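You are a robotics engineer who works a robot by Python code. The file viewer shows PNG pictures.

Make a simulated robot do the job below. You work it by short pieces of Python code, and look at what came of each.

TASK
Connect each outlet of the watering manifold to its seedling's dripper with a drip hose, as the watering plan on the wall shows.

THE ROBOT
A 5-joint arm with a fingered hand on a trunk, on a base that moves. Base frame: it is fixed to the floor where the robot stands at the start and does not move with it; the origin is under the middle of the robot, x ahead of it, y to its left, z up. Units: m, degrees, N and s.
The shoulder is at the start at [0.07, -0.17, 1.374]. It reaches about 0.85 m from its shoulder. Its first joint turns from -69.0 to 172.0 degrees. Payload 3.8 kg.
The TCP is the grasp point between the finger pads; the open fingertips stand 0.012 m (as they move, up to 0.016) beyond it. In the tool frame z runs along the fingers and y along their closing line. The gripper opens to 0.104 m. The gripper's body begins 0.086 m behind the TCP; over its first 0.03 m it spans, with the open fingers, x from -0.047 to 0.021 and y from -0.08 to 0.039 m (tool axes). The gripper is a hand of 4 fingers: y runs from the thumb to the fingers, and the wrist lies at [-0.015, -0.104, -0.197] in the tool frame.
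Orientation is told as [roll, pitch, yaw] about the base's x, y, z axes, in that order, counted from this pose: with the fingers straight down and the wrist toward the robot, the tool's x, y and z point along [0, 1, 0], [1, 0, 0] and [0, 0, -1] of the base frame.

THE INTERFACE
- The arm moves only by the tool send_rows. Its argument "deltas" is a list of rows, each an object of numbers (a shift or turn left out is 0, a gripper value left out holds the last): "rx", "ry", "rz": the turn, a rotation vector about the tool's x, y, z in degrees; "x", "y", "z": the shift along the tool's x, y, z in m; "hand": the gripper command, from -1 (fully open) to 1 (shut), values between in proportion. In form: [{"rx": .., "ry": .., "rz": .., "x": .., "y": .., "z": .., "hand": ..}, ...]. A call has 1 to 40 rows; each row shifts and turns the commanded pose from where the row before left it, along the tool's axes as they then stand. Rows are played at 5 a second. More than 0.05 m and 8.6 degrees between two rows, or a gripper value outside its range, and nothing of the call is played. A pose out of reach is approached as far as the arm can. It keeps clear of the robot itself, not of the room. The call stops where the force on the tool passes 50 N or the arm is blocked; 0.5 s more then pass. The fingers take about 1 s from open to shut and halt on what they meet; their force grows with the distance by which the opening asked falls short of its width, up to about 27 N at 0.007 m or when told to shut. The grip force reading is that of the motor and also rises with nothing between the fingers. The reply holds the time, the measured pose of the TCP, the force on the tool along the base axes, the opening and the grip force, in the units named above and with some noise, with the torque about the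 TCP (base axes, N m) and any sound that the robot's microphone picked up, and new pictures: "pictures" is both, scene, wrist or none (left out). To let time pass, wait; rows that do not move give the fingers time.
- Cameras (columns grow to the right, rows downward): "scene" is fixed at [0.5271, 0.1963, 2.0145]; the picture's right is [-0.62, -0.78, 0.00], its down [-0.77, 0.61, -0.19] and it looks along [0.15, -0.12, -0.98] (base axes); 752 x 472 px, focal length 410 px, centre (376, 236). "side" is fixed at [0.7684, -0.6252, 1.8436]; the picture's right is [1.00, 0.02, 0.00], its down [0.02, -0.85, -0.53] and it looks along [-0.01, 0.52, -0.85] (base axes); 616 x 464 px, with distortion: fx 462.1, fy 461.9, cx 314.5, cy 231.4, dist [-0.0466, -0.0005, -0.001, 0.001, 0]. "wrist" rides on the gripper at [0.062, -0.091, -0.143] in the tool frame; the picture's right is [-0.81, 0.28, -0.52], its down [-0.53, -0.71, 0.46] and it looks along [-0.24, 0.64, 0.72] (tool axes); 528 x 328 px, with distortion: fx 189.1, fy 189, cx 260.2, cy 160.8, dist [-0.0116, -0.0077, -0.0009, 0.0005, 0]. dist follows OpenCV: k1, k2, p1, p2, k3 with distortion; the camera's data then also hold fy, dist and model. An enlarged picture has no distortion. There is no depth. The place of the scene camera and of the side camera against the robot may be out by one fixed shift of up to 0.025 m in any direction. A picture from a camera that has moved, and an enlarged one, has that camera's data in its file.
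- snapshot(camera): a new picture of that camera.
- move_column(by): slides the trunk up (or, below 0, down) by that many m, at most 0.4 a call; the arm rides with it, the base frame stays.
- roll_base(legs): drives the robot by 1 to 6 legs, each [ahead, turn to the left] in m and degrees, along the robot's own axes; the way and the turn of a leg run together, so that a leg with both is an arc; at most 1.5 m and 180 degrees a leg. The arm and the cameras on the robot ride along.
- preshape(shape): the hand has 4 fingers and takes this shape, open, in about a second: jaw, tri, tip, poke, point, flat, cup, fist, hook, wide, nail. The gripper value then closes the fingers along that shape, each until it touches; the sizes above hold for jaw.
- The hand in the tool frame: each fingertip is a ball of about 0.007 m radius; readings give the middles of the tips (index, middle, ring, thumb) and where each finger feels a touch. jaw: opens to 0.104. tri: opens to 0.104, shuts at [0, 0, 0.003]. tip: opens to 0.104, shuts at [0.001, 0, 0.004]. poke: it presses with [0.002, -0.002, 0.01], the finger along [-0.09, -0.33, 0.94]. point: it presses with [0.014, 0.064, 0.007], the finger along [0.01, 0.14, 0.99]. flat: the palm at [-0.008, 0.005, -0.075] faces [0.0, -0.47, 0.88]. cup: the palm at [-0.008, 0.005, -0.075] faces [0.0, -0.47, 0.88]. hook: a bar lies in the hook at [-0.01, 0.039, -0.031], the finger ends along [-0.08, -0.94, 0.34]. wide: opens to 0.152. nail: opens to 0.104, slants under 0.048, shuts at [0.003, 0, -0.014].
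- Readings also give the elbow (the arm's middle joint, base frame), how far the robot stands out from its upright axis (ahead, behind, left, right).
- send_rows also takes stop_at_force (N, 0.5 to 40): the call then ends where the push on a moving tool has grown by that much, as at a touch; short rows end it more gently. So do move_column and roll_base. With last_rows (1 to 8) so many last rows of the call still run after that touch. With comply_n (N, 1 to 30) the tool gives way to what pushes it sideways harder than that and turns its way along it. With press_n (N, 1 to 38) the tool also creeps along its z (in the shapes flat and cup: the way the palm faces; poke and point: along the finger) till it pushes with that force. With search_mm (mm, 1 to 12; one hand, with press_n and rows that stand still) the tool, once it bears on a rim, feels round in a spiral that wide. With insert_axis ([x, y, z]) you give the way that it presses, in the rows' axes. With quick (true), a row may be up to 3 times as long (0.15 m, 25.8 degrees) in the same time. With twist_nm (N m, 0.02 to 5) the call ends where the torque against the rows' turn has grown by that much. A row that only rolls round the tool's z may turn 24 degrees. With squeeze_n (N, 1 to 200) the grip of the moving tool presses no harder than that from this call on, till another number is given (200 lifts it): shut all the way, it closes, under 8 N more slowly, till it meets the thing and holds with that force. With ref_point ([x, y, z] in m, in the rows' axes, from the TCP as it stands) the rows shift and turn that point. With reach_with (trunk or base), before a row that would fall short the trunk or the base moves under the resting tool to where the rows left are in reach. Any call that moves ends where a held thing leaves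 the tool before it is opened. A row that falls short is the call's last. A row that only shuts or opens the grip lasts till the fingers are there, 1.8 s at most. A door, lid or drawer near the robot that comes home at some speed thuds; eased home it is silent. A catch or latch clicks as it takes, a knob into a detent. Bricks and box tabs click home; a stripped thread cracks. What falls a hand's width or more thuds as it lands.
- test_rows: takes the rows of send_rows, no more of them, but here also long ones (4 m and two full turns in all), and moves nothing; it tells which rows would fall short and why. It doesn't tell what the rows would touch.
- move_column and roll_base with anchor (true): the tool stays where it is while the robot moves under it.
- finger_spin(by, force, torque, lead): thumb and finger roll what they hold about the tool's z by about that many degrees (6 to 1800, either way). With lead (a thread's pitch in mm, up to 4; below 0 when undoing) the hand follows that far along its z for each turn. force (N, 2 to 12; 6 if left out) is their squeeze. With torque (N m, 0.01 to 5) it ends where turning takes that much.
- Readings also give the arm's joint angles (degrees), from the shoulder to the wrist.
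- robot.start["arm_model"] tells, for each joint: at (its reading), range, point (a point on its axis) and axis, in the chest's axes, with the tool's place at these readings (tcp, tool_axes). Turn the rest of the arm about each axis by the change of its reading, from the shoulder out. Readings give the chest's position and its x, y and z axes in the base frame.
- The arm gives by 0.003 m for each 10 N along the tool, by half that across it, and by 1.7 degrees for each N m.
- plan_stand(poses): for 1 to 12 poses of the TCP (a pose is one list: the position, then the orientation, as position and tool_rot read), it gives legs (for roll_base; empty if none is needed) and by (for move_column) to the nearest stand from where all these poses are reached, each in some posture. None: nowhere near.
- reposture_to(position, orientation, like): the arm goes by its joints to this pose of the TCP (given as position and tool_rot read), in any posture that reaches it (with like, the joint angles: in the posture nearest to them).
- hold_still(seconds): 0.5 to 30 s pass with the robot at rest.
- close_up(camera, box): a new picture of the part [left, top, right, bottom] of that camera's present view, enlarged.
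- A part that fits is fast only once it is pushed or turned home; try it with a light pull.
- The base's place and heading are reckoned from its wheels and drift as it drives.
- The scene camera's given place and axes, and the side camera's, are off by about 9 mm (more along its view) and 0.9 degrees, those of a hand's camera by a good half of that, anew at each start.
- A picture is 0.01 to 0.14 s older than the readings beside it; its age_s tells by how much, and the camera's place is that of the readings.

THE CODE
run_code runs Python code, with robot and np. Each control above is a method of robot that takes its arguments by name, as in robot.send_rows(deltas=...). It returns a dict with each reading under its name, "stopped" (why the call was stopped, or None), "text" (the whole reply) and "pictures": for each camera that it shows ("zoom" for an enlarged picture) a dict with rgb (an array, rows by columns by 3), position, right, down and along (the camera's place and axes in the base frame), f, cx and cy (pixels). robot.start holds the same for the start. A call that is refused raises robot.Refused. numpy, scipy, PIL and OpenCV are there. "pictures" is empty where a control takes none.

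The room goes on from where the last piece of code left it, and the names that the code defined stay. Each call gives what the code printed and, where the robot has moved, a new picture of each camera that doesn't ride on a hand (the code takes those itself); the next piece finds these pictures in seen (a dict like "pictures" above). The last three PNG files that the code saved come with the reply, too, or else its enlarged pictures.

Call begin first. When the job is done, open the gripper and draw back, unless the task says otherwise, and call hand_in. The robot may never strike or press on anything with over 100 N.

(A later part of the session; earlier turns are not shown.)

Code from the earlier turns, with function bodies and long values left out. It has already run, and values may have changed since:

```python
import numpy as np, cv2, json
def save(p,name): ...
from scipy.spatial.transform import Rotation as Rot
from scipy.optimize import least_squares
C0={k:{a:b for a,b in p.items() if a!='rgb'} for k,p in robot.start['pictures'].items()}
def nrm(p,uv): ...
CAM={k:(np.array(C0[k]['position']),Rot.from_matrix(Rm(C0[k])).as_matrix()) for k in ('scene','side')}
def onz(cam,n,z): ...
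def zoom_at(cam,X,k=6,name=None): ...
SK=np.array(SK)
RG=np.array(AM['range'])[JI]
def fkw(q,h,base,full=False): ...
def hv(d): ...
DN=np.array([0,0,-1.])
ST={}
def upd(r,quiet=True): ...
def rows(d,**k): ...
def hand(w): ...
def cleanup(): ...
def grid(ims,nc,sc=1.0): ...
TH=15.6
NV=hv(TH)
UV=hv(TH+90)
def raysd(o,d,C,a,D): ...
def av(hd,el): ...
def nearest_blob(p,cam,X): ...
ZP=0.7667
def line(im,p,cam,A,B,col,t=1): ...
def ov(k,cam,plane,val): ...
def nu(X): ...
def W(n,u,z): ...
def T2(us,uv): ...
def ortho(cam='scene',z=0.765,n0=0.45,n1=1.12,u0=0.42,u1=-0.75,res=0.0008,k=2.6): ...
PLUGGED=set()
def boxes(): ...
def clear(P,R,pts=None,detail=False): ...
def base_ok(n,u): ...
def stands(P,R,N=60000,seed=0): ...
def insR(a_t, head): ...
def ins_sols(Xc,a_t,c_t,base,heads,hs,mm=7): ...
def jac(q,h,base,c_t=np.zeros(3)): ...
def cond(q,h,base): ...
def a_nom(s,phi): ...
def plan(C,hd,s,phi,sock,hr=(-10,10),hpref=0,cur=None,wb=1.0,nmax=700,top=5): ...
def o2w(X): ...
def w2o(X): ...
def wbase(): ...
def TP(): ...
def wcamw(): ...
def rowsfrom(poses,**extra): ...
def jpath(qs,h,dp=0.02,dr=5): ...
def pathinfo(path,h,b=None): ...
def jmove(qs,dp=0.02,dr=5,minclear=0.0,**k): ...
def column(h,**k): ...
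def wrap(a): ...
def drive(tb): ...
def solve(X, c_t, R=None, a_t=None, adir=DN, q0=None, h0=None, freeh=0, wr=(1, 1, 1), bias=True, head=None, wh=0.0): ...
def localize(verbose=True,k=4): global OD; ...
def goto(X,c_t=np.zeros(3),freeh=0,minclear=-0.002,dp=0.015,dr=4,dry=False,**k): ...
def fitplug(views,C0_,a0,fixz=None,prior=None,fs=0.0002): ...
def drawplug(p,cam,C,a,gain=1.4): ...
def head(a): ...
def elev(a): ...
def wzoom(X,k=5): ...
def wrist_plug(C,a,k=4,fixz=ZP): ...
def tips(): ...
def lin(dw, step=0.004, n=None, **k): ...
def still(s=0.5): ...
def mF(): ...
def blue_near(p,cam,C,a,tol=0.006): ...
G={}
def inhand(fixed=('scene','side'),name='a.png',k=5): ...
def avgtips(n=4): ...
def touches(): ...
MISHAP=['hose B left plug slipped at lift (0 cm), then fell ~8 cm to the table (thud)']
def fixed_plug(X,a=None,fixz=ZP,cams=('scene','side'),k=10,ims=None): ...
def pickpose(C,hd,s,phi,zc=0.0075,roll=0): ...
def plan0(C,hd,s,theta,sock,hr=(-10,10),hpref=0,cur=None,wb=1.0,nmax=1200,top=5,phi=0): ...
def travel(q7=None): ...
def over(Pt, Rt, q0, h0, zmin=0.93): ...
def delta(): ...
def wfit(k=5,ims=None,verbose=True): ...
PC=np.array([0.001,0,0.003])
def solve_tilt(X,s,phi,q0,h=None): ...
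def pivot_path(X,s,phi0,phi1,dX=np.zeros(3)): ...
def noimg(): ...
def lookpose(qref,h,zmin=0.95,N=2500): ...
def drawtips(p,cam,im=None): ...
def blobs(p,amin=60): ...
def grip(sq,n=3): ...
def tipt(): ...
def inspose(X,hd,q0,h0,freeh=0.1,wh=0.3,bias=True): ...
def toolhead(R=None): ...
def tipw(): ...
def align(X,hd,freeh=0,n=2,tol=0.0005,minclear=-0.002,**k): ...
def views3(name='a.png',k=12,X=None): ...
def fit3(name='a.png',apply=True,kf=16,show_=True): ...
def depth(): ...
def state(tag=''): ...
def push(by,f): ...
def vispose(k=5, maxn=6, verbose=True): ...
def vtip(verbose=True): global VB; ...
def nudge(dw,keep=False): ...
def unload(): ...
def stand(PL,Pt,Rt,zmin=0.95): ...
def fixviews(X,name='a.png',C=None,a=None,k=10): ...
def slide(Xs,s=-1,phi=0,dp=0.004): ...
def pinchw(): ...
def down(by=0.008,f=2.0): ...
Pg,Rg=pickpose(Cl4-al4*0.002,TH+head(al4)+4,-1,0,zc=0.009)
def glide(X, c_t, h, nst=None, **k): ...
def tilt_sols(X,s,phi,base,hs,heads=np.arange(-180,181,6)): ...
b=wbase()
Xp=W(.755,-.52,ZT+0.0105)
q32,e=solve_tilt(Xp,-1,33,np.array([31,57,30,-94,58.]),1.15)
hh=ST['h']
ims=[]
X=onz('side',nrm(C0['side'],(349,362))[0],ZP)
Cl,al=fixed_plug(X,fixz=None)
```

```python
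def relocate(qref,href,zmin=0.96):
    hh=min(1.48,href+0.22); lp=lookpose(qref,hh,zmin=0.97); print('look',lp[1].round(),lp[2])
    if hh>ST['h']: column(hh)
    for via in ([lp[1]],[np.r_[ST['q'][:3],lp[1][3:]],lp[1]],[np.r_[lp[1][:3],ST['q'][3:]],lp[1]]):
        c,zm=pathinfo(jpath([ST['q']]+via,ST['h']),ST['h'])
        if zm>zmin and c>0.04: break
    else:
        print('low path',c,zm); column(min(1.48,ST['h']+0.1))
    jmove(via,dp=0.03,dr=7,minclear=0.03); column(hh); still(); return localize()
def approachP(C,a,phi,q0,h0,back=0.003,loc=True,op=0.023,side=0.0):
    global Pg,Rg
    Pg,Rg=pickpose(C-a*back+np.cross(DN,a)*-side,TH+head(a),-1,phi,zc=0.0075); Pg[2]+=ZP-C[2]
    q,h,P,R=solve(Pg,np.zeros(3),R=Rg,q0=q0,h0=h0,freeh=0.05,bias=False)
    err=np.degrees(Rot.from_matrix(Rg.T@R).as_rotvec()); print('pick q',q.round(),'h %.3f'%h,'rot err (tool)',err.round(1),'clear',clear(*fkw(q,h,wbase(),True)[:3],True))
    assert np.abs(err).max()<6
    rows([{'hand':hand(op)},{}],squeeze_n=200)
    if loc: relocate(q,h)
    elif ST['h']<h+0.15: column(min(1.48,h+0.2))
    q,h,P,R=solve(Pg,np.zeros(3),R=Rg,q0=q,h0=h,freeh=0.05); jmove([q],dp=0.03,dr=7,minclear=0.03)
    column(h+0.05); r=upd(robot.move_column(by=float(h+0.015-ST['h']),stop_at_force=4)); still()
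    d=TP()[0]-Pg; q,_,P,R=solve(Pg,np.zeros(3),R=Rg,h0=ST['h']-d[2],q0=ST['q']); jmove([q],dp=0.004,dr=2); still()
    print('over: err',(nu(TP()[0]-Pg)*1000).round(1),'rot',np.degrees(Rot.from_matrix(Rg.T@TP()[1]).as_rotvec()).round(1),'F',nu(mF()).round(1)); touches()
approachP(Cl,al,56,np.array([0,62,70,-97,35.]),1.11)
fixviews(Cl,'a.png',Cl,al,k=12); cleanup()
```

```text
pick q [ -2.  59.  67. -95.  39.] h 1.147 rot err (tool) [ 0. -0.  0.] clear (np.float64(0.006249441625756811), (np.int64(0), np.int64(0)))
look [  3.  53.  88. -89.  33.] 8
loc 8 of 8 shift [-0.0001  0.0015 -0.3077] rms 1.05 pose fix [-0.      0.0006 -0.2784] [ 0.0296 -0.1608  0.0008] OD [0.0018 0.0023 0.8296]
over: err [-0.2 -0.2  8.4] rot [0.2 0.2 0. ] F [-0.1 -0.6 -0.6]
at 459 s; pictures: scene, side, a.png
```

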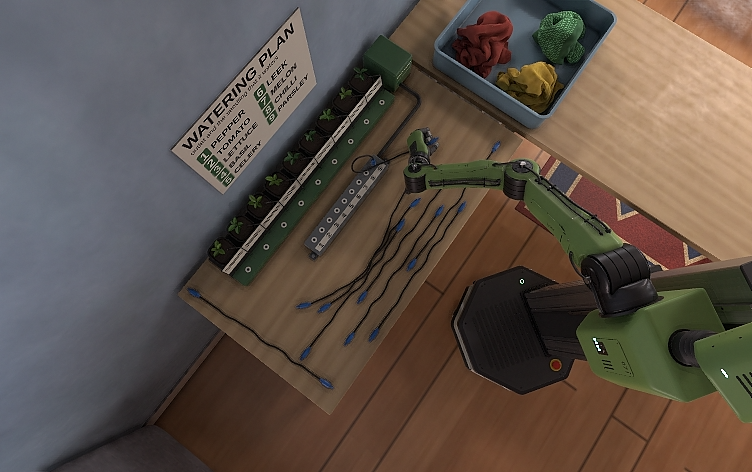

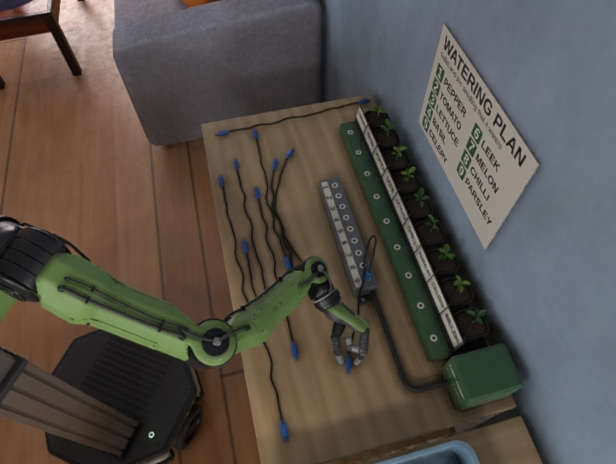

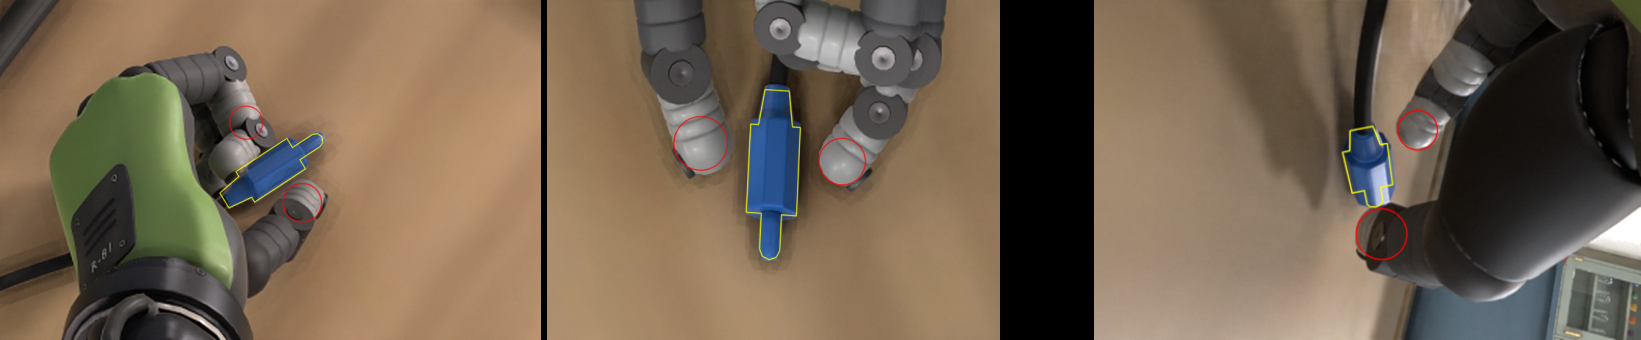

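```python
def closeP(C,a,name='a.png'):
    down(0.014,2.0)
    if mF()[2]>1.2: upd(robot.move_column(by=0.0007)); still()
    rows([{'hand':hand(0.016)},{'hand':1.0},{},{}],squeeze_n=7); touches()
    P,R=TP(); G['a']=a_nom(-1,np.degrees(np.arcsin(-R[2,0]))); G['c']=PC+G['a']*0.003; ims=[]; wfit(ims=ims)
    upd(robot.move_column(by=0.005)); still(); wfit()
    grip(200,4); still(1); wfit(ims=ims); touches()
    P,R=TP(); C1=P+R@G['c']; a1=R@G['a']
    for c in CAM: p=zoom_at(c,C1,14); ims.append(drawplug(p,c,C1,a1))
    save(grid([cv2.resize(i,(int(i.shape[1]*300/i.shape[0]),300),interpolation=cv2.INTER_AREA) for i in ims[1:]],3),name)
closeP(Cl,al); cleanup()
```

```text
down: pinch h 6.9 F [0.1 0.1 1. ] stop
touch [([3.1, 20.4, 12.2], 'z -0.1'), None, None, ([3.8, -23.2, 11.1], 'z 0.1')]
touch [([2.1, 9.7, 6.6], 'z 3.9'), None, None, ([0.0, -6.4, 2.3], 'z 8.0')]
hand c [-0.8 -0.   4.9] ay 0.020 theta -34.3 good 0.52 bad 0.00 | el 0.1 head -108 | w 16.1 g 3.4 delta idx -0.4 th 0.8 along -2.6
hand c [-0.5 -0.   5.2] ay 0.013 theta -33.2 good 0.48 bad 0.00 | el -1.0 head -109 | w 15.8 g 2.8 delta idx 0.3 th 0.7 along -2.8
hand c [-0.8 -0.1  5.2] ay 0.017 theta -33.6 good 0.50 bad 0.00 | el -0.6 head -109 | w 13.0 g 12.3 delta idx -0.1 th 0.4 along -3.1
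touch [([1.3, 6.7, 3.5], 'z 11.7'), None, None, ([-0.2, -7.0, 2.0], 'z 13.7')]
at 465 s; pictures: scene, side, a.png
```

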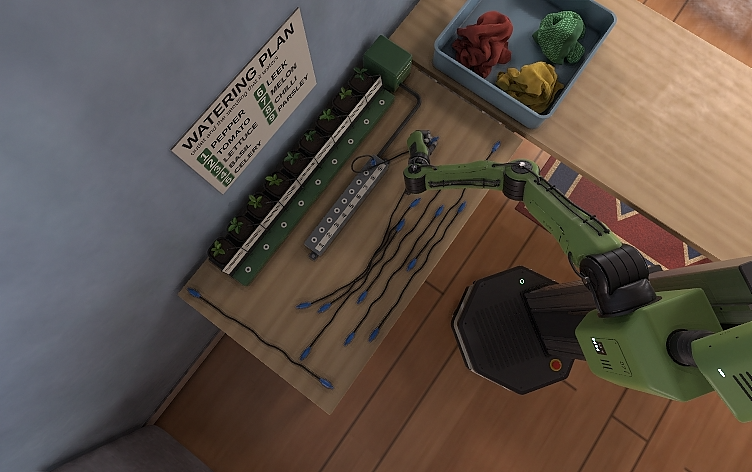

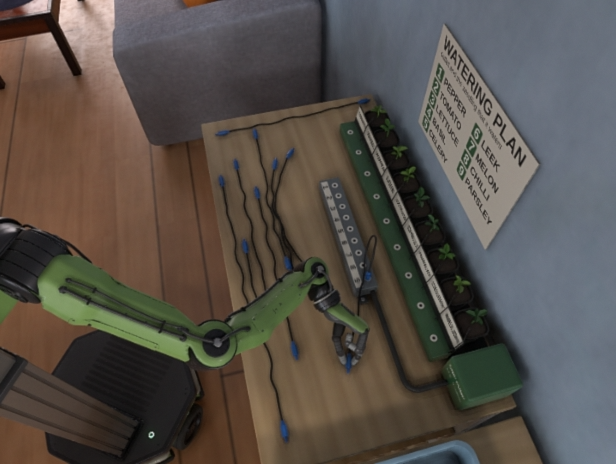

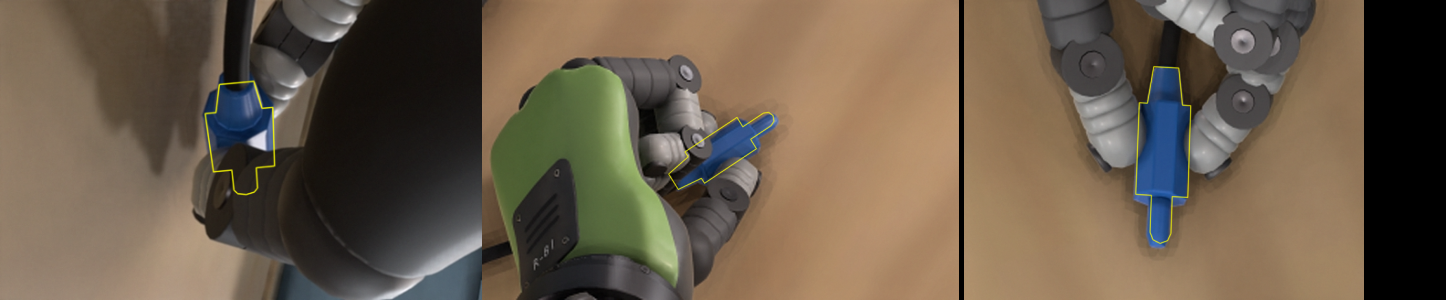

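```python
def solve_pos(X,q0,h=None,Rref=None,wo=0.3):
    b=wbase(); h=ST['h'] if h is None else h; Rref=fkw(q0,h,b)[1] if Rref is None else Rref
    def f(q):
        P,R=fkw(q,h,b); return np.r_[(P+R@PC-X)/0.001,np.degrees(Rot.from_matrix(R@Rref.T).as_rotvec())*[wo,wo,wo*0.3],(q-q0)*0.03,np.maximum(0,8-np.minimum(q-RG[:,0],RG[:,1]-q))*2]
    r=least_squares(f,np.clip(q0,RG[:,0]+1.01,RG[:,1]-1.01),bounds=(RG[:,0]+1,RG[:,1]-1)); return r.x,np.linalg.norm(r.fun[:3])
def carry(Xs,Rref=None,dry=False,dp=0.012,minclear=0.008,wo=0.3,stop=None):
    qs=[];q=ST['q']; X0=pinchw(); Rref=TP()[1] if Rref is None else Rref
    for X in Xs:
        n=max(1,int(np.linalg.norm(X-X0)/0.04))
        for t in np.linspace(0,1,n+1)[1:]: q,e=solve_pos(X0+(X-X0)*t,q,Rref=Rref,wo=wo); qs.append(q)
        X0=X; P,R,pts,_=fkw(q,ST['h'],wbase(),True); print('  wp',nu(X).round(3),'q',q.round(),'err %.1f'%e,'clear %.3f'%clear(P,R,pts),'plug head %.0f el %.0f'%(head(R@G['a']),elev(R@G['a'])))
    if dry: return qs
    r=jmove(qs,dp=dp,dr=3.5,minclear=minclear,**({'stop_at_force':stop} if stop else {})); still(); return r
def sidezoom(X,name='b.png',k=3): save(grid([zoom_at('side',X,k),zoom_at('scene',X,k*1.2)],2),name)
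column(ST['h']+0.06); still(); wfit()
carry([W(.58,-.52,.83),W(.60,-.62,.83)]); wfit(); print(nu(mF()))
sidezoom(W(.78,-.45,.82)); cleanup()
```

```text
hand c [-0.4 -0.1  4.9] ay 0.015 theta -34.8 good 0.43 bad 0.00 | el 0.8 head -109 | w 13.0 g 12.2 delta idx 0.1 th 0.6 along -2.6
  wp [ 0.58 -0.52  0.83] q [ -53.   72.  118. -107.   74.] err 0.2 clear 0.067 plug head -84 el 7
  wp [ 0.6  -0.62  0.83] q [ -58.   72.  103. -104.   79.] err 0.4 clear 0.029 plug head -94 el 15
hand c [ 1.8 -0.2  5.4] ay 0.012 theta -30.9 good 0.39 bad 0.00 | el 11.1 head -93 | w 13.5 g 11.8 delta idx 0.8 th 1.6 along -2.8
[-0.1038 -0.3344 -0.12  ]
at 474 s; pictures: scene, side, b.png
```

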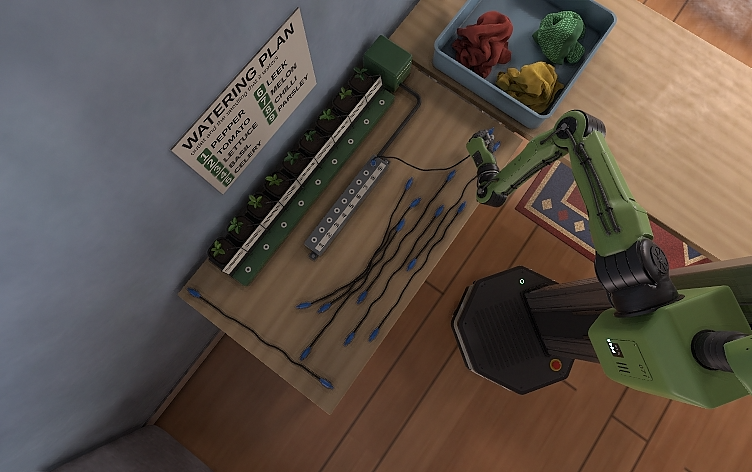

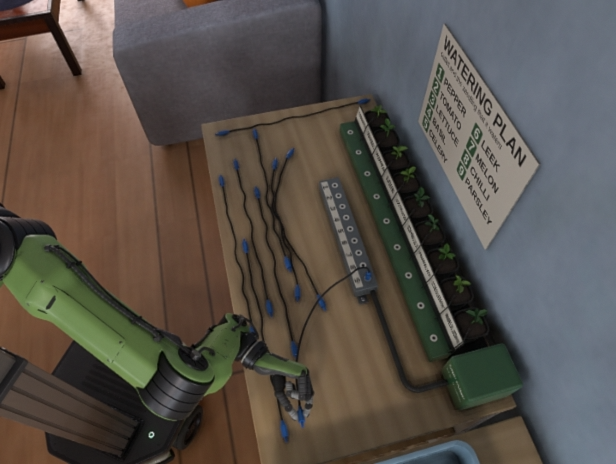

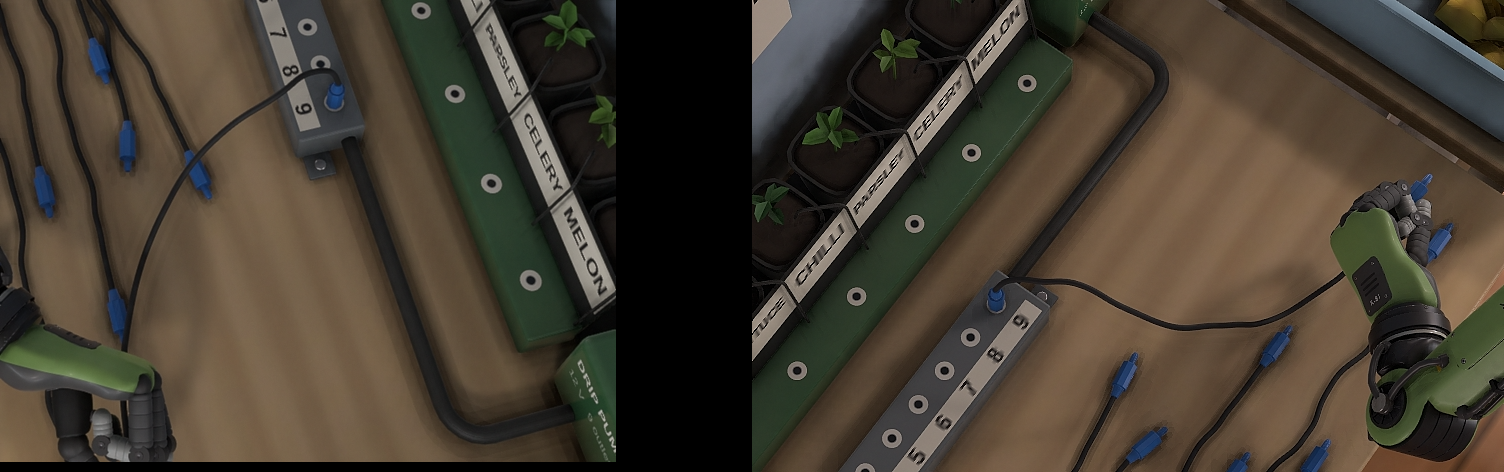

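```python
carry([W(.76,-.61,.84)]); ims=[]; wfit(ims=ims)
S=SK[15]
q2,h2,P2,R2=inspose(S+[0,0,0.03],20,np.array([36,55,44,-64,110.]),1.13); print(q2,h2,toolhead(R2),ST['h'])
qm,_,Pm,Rm2=inspose(W(.85,-.47,.83),20,q2,ST['h'],freeh=0); print(qm,toolhead(Rm2),nu(Pm))
qe,_,Pe,Re=inspose(S+[0,0,0.035]-NV*0.01,20,q2,ST['h'],freeh=0); print(qe,toolhead(Re),nu(Pe))
path=jpath([ST['q'],qm,qe],ST['h']); print([(nu(fkw(q,ST['h'],wbase())[0]).round(3).tolist()) for q in path[::3]], pathinfo(path,ST['h']))
save(ims[0],'a.png')
```

```text
wp [ 0.76 -0.61  0.84] q [-37.  72.  76. -75.  59.] err 0.1 clear 0.061 plug head -86 el 6
hand c [ 1.2 -0.2  5.4] ay 0.018 theta -32.1 good 0.51 bad 0.00 | el 7.5 head -86 | w 13.5 g 12.0 delta idx 0.4 th 1.7 along -2.5
[ 43.3255  55.2943  43.228  -71.0282 102.4857] 1.1100971467116119 21.0952869000796 1.2101
[ 28.063   55.0948  43.0942 -90.4783 141.3196] -19.458544868703456 [ 0.8463 -0.4689  0.8581]
[ 36.5725  51.5566  35.7896 -57.7979 107.0169] 23.94487313584827 [ 0.9304 -0.3582  0.859 ]
[[0.759, -0.607, 0.843], [0.772, -0.6, 0.846], [0.784, -0.593, 0.848], [0.794, -0.584, 0.849], [0.804, -0.574, 0.849], [0.813, -0.562, 0.85], [0.822, -0.548, 0.85], [0.829, -0.531, 0.85], [0.836, -0.513, 0.852], [0.841, -0.492, 0.854], [0.846, -0.469, 0.858], [0.878, -0.434, 0.852], [0.906, -0.397, 0.852], [0.93, -0.358, 0.859]] (np.float64(0.024065613012100757), np.float64(0.8432075855386989))
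at 478 s; pictures: scene, side, a.png
```

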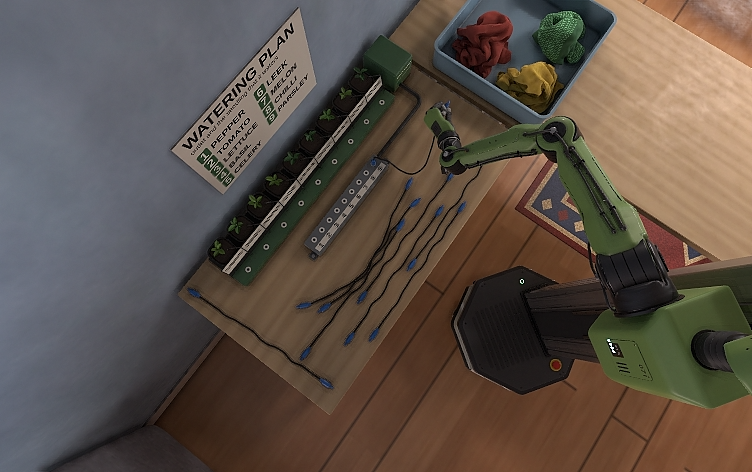

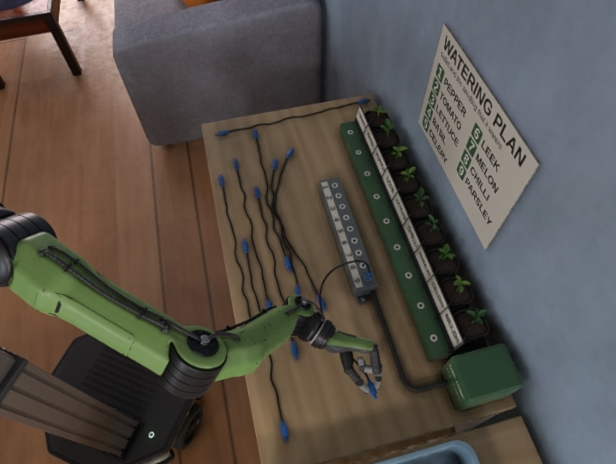

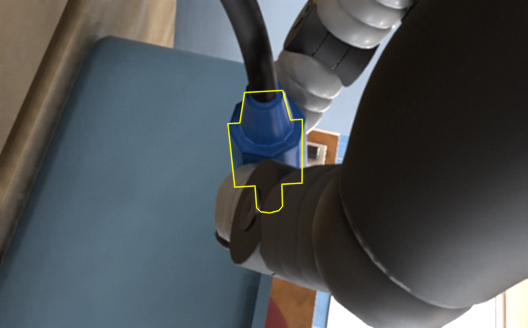

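```python
jmove([qm],dp=0.012,dr=3.5,minclear=0.01); still(); ims=[]; wfit(ims=ims); print(nu(mF()))
full=robot.snapshot(camera='wrist')['pictures']['wrist']; save(grid([ims[0],full],2),'a.png'); sidezoom(W(.82,-.42,.84)); cleanup()
```

```text
hand c [-2.4  0.   9. ] ay 0.024 theta -32.6 good 0.41 bad 0.01 | el -89.5 head -148 | w 12.8 g 12.2 delta idx 0.9 th 1.8 along -6.0
[-0.0999  0.1629 -0.23  ]
at 489 s; pictures: scene, side, a.png, b.png
```

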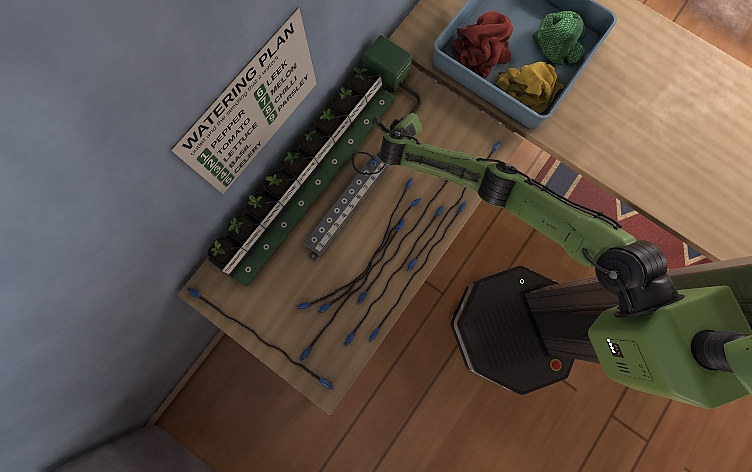

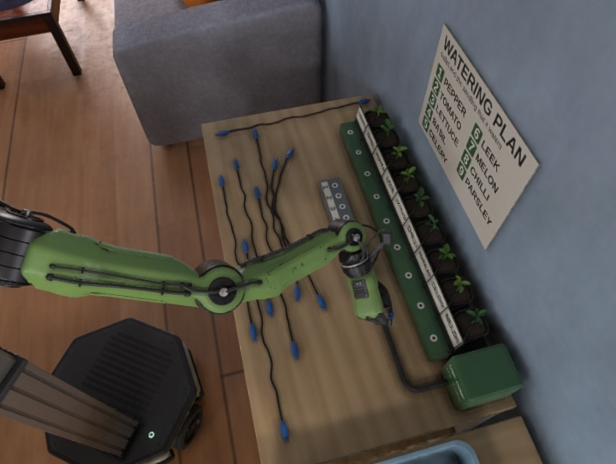

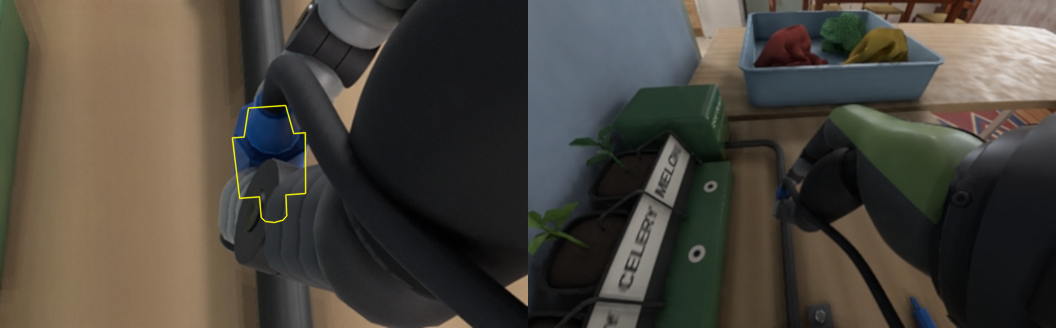

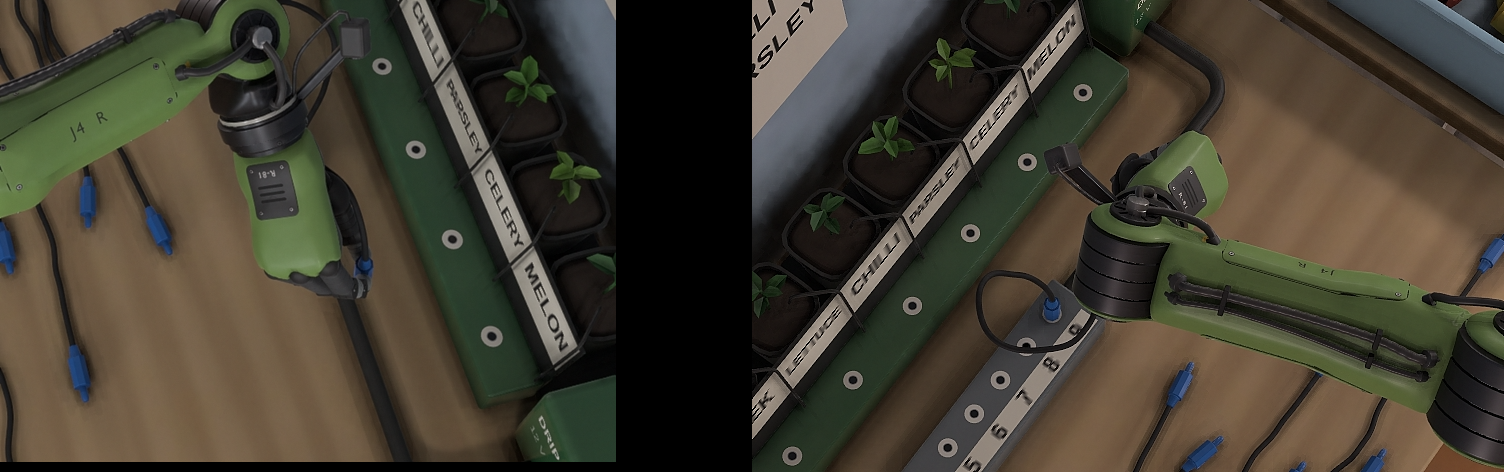

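```python
jmove([qe],dp=0.01,dr=3,minclear=0.01); still(); ims=[]; wfit(ims=ims); print(nu(mF()))
align(S+[0,0,0.015],21,freeh=0.1,n=1); wfit(ims=ims); fit3('c.png',apply=False); vtip()
full=robot.snapshot(camera='wrist')['pictures']['wrist']; save(grid(ims+[full],3),'a.png'); sidezoom(W(.86,-.36,.84)); cleanup()
```

```text
hand c [-0.5 -0.1  6.6] ay 0.015 theta -26.3 good 0.51 bad 0.00 | el -84.1 head 27 | w 12.7 g 12.2 delta idx 0.9 th 2.2 along -3.2
[-0.3665 -0.2714 -0.28  ]
tip err [-2.   0.5  0.3] tilt 0.2 H 27 q [ 48.5  54.6  36.  -67.9  91.2] h 1.1082 F [0.1  0.02 0.31]
hand c [-0.4 -0.   6.3] ay 0.012 theta -25.9 good 0.57 bad 0.00 | el -89.5 head 15 | w 12.7 g 12.5 delta idx 0.8 th 2.1 along -3.0
fit3 (2 views) c [ 3.3 -0.2  1.6] ay 0.258 theta -19.0 good 0.30 bad 0.03 tilt 16.1 delta idx 0.8 th 2.1 along -3.0
vtip lat [-0.5  0.6] depth -15.6 (rings)
at 501 s; pictures: scene, side, c.png, a.png, b.png
```

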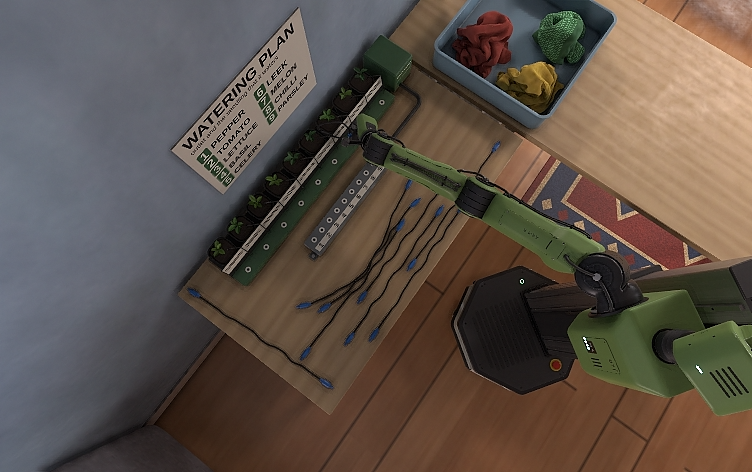

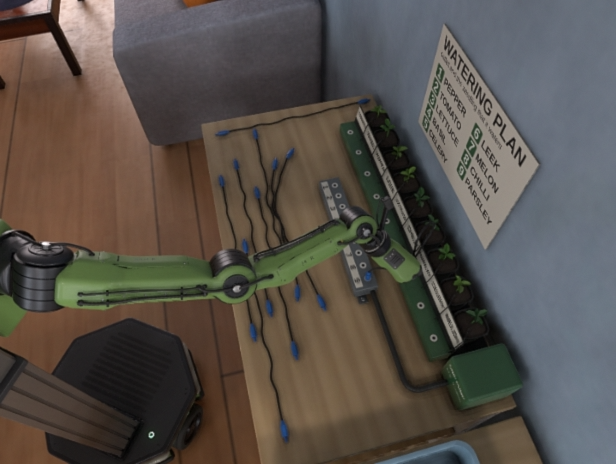

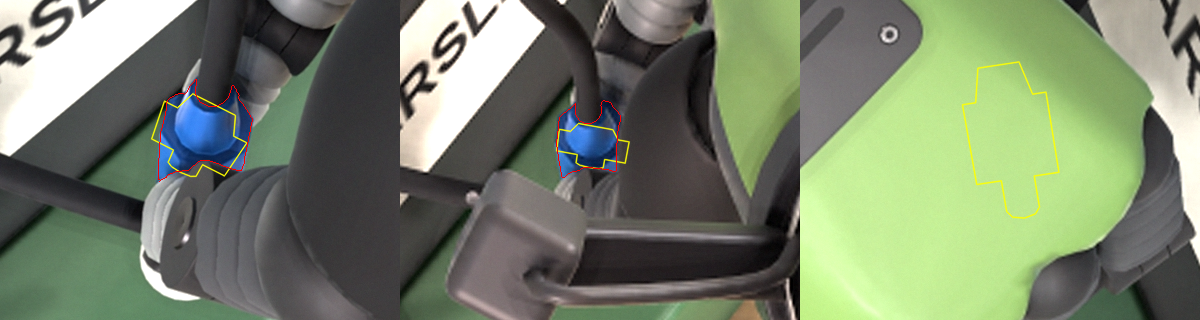

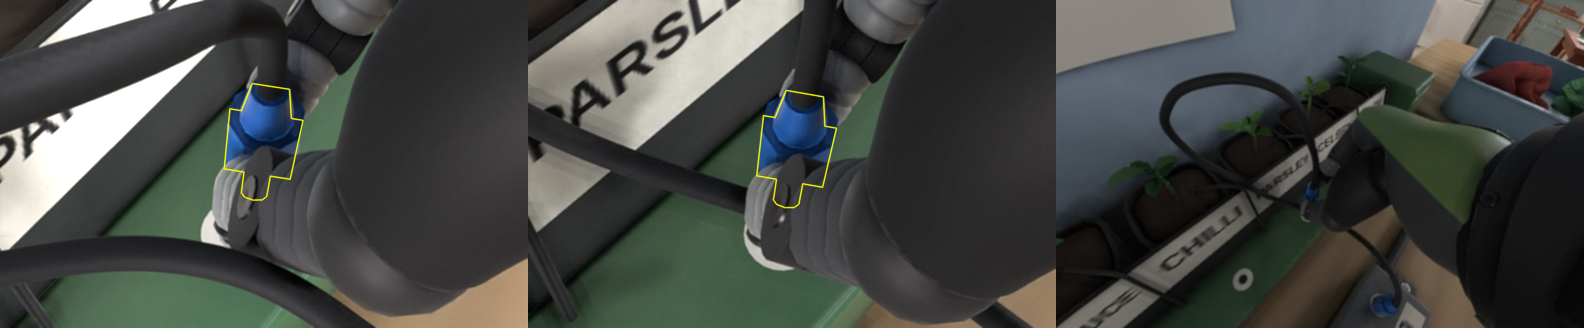

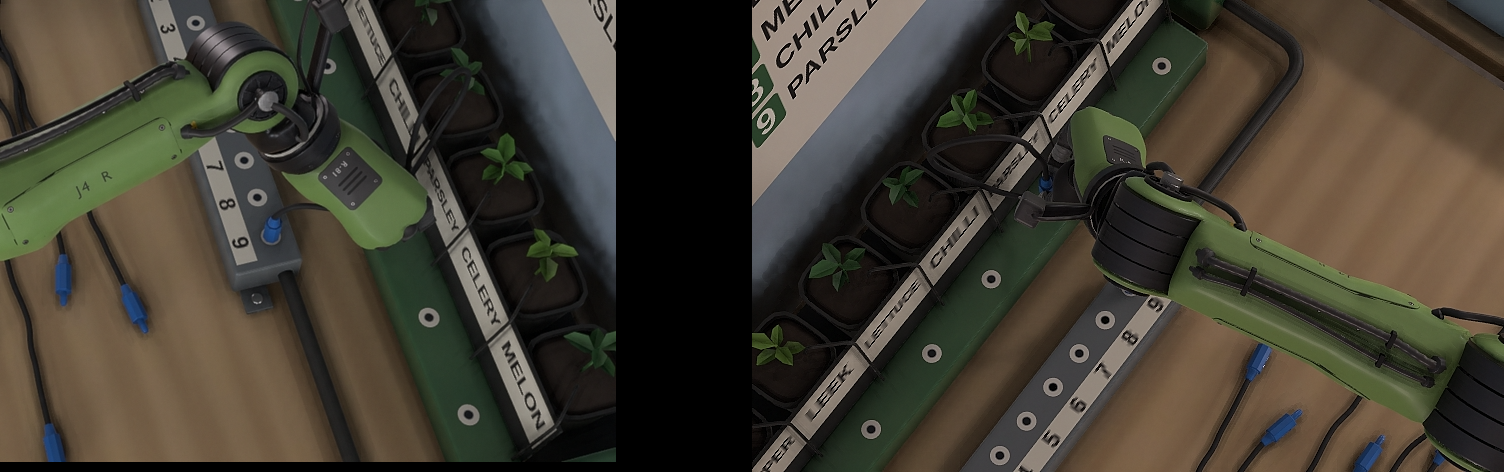

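```python
def centre(z=0.003,tol=0.0007,n=4,fit=True):
    for i in range(n):
        if fit: wfit(verbose=(i==0))
        e=vtip(); tilt=90+elev(TP()[1]@G['a'])
        if np.hypot(e[0],e[1])<tol and tilt<1.5 and abs(e[2]-z)<0.002: return True
        if abs(e[2]-z)>0.004:
            nudge(-e*[1,1,0]); upd(robot.move_column(by=float(z-e[2]),stop_at_force=3)); still()
        else: nudge(-e+[0,0,z])
    e=vtip(); return np.hypot(e[0],e[1])<0.0012
centre(); ims=[]; wfit(ims=ims)
push(0.009,3); wfit(ims=ims); vtip(); touches()
save(grid(ims,2),'a.png'); cleanup()
```

```text
hand c [-0.3  0.   6.3] ay 0.018 theta -25.6 good 0.57 bad 0.00 | el -89.1 head -1 | w 12.7 g 12.5 delta idx 0.8 th 2.1 along -2.9
vtip lat [-0.3  0.5] depth -15.7 (rings)
vtip lat [0.4 0.1] depth -2.1 (rings)
hand c [-0.5 -0.1  6.6] ay 0.027 theta -25.1 good 0.60 bad 0.00 | el -89.1 head -19 | w 12.7 g 11.6 delta idx 0.7 th 2.0 along -3.3
push stop  Fz 1.5 depth 3.7 lat [0.9 0.3] F nu [0.2 1.  2.4] w 8.1 g 26.7 
hand c [-1.4 -0.1  6.1] ay 0.027 theta -25.7 good 0.57 bad 0.00 | el -89.6 head -46 | w 8.1 g 26.7 delta idx -1.9 th 3.6 along -2.7
vtip lat [-0.4  0. ] depth 3.7 (rings)
touch [([1.0, 6.9, 3.5], 'z 59.5'), None, None, ([-1.3, -5.9, 0.9], 'z 61.0')]
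at 506 s; pictures: scene, side, a.png
```

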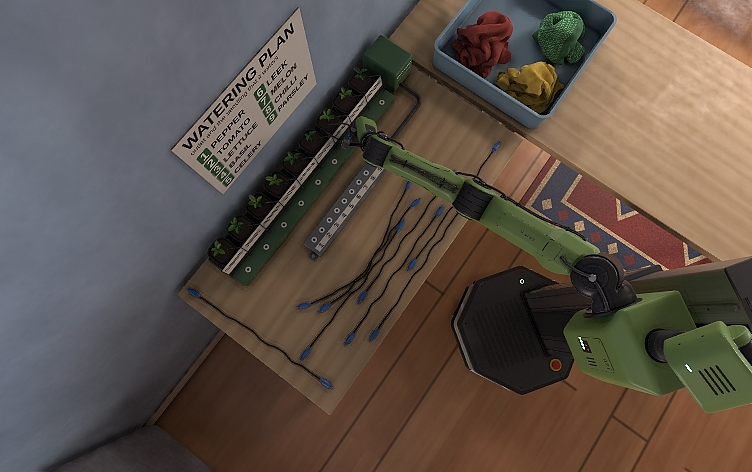

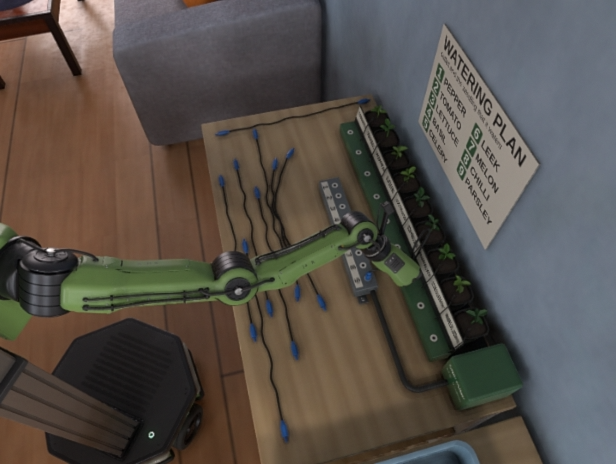

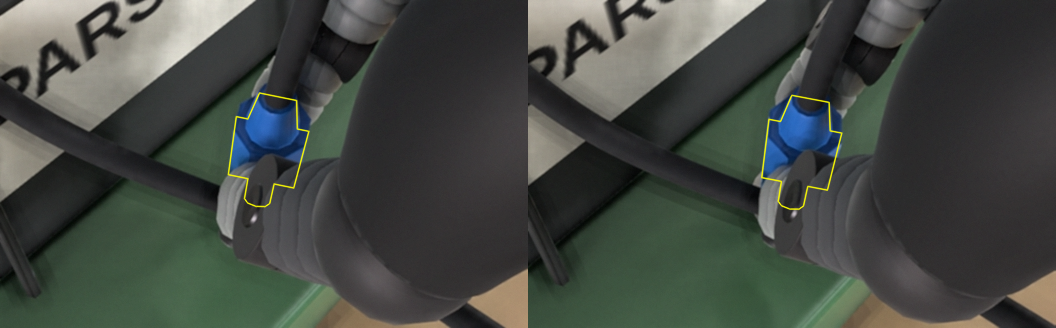

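```python
def drivehome(fmax=14):
    snapped=False
    for i in range(6):
        e=vtip(verbose=False); rem=0.0122+e[2]
        st,hd=push(float(np.clip(rem+0.003,0.002,0.009)),float(np.clip(fmax-mF()[2],3,9))); wfit(); e=vtip()
        snapped|=('snap' in str(hd) or 'click' in str(hd))
        if snapped or mF()[2]>fmax-1.5 or abs(90+elev(TP()[1]@G['a']))>9: break
    touches(); return snapped
print(drivehome()); ims=[]; wfit(ims=ims); save(ims[0],'a.png'); cleanup()
```

```text
push free  Fz 9.3 depth 7.7 lat [-0.4 -0.9] F nu [-0.5  0.4  9.1] w 7.3 g 26.9 
hand c [-1.4 -0.1  6. ] ay 0.036 theta -25.9 good 0.55 bad 0.00 | el -88.9 head -51 | w 7.3 g 26.9 delta idx -1.6 th 3.6 along -2.9
vtip lat [-0.6  0. ] depth 7.6 (rings)
push free snap Fz 12.8 depth 13.1 lat [ 0.2 -1.6] F nu [-0.7  0.8 13. ] w 7.3 g 27.1 
hand c [-1.1 -0.2  6. ] ay 0.020 theta -25.7 good 0.50 bad 0.00 | el -89.4 head 5 | w 7.3 g 27.1 delta idx -1.3 th 3.8 along -2.8
vtip lat [-0.   0.2] depth 12.9 (rings)
touch [([1.5, 7.6, 3.4], 'z 50.3'), None, None, ([-2.2, -5.2, 3.0], 'z 49.2')]
True
hand c [-1.2 -0.1  6. ] ay 0.022 theta -26.0 good 0.51 bad 0.00 | el -89.6 head -25 | w 7.3 g 27.1 delta idx -1.4 th 3.7 along -2.8
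at 509 s; pictures: scene, side, a.png
```

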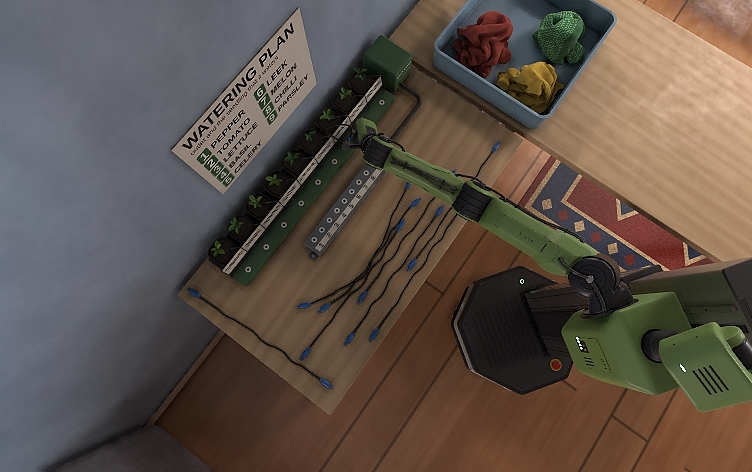

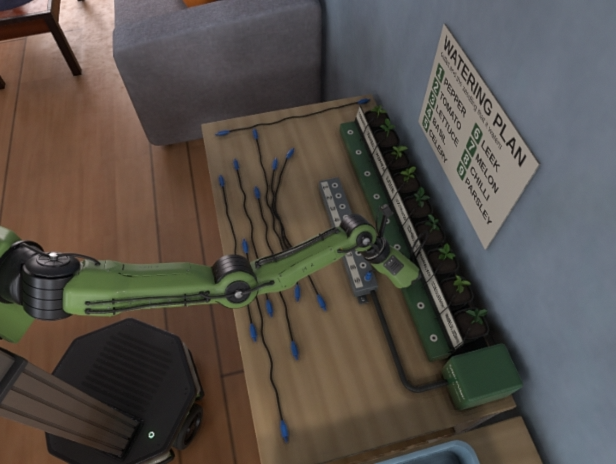

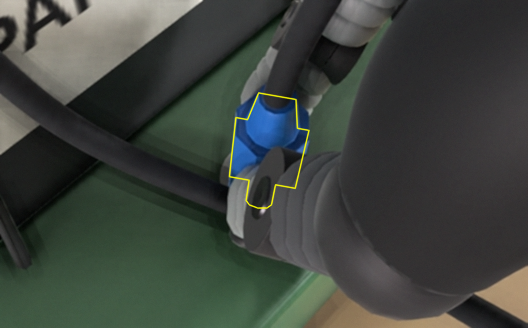

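```python
def tug():
    unload()
    for i in range(3):
        upd(robot.move_column(by=0.0012)); still()
        if mF()[2]<-2: break
    print('tug Fz %.1f'%mF()[2]); f=mF()[2]; unload(); return f
def release(idx,back=0.024,up=0.014,lift=0.16,op=0.021):
    rows([{'hand':hand(op)},{},{}]); still(); touches(); PLUGGED.discard(idx)
    P,R=TP(); bk=-hv(TH+toolhead())
    q,_,P1,R1=solve(P+bk*back+[0,0,up],np.zeros(3),R=R,wr=lambda v:v*[1,1,0.2]); jmove([q],dp=0.004,dr=2,minclear=-0.01); still(); print('back F',nu(mF()).round(1)); touches()
    PLUGGED.add(idx); h1=min(1.48,ST['h']+lift)
    for i in range(4):
        r=robot.move_column(by=float(h1-ST['h']),stop_at_force=3); st=r['stopped']; r['stopped']=None; upd(r); still()
        if not st or np.linalg.norm(mF())>1.5: break
    print('lifted to',nu(TP()[0]).round(3),'F',nu(mF()).round(1),st); touches()
tug(); release(15); sidezoom(W(.9,-.35,.84),'a.png',4); cleanup()
```

```text
tug Fz -2.1
back F [ 0.  -0.   0.4]
lifted to [ 0.922 -0.368  0.99 ] F [ 0.1 -0.  -0. ] None
at 534 s; pictures: scene, side, a.png
```

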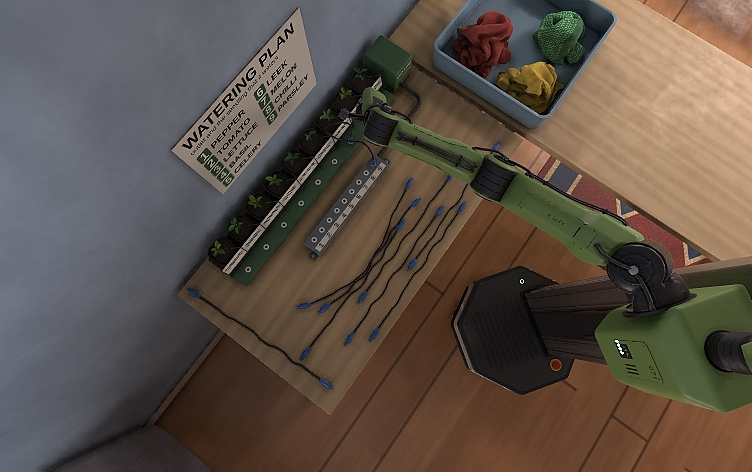

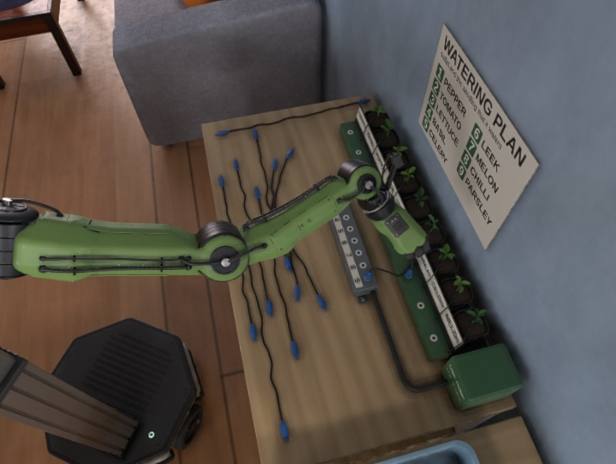

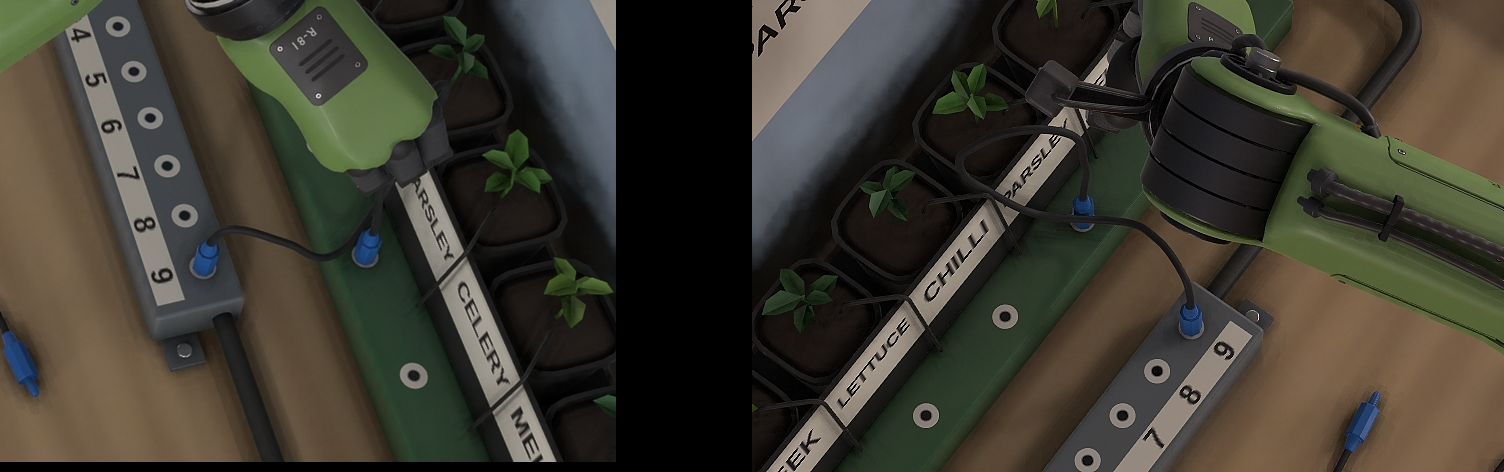

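```python
column(ST['h']+0.05); travel()
save(ortho(res=0.0008,n0=0.48,n1=1.08,u0=0.36,u1=-0.72,k=3),'a.png')
Cr,ar=fixed_plug(W(.663,-.32,ZP),-UV)
pl=plan(Cr,TH+head(ar),-1,56,7,hr=(-35,-10),hpref=-20,nmax=2500); cleanup()
```

```text
plug [ 0.6628 -0.3209  0.7666] head -102.9 el -0.3 good 0.95 bad 0.00 ['scene', 'side']
cost 2.75 base n,u [ 0.003 -0.04 ] hd 48 h 1.16 q [-14.  60.  85. -95.  43.] | H -14 h 1.12 q [ 28.  58.  48. -84. 130.] cond 0.10 0.32 clear 0.006 0.003
cost 2.75 base n,u [ 0.017 -0.025] hd 46 h 1.16 q [-16.  60.  88. -95.  44.] | H -16 h 1.12 q [ 27.  57.  51. -87. 132.] cond 0.09 0.34 clear 0.006 0.004
cost 2.79 base n,u [ 0.003 -0.04 ] hd 48 h 1.16 q [-14.  60.  85. -95.  43.] | H -16 h 1.08 q [ 31.  60.  51. -90. 128.] cond 0.10 0.34 clear 0.006 0.004
cost 2.80 base n,u [ 0.017 -0.019] hd 46 h 1.16 q [-16.  60.  87. -93.  44.] | H -16 h 1.12 q [ 27.  57.  49. -86. 132.] cond 0.08 0.33 clear 0.006 0.004
cost 2.81 base n,u [-0.001 -0.054] hd 50 h 1.17 q [-14.  59.  83. -94.  44.] | H -14 h 1.13 q [ 28.  58.  44. -83. 132.] cond 0.09 0.31 clear 0.006 0.003
at 543 s; pictures: scene, side, a.png
```

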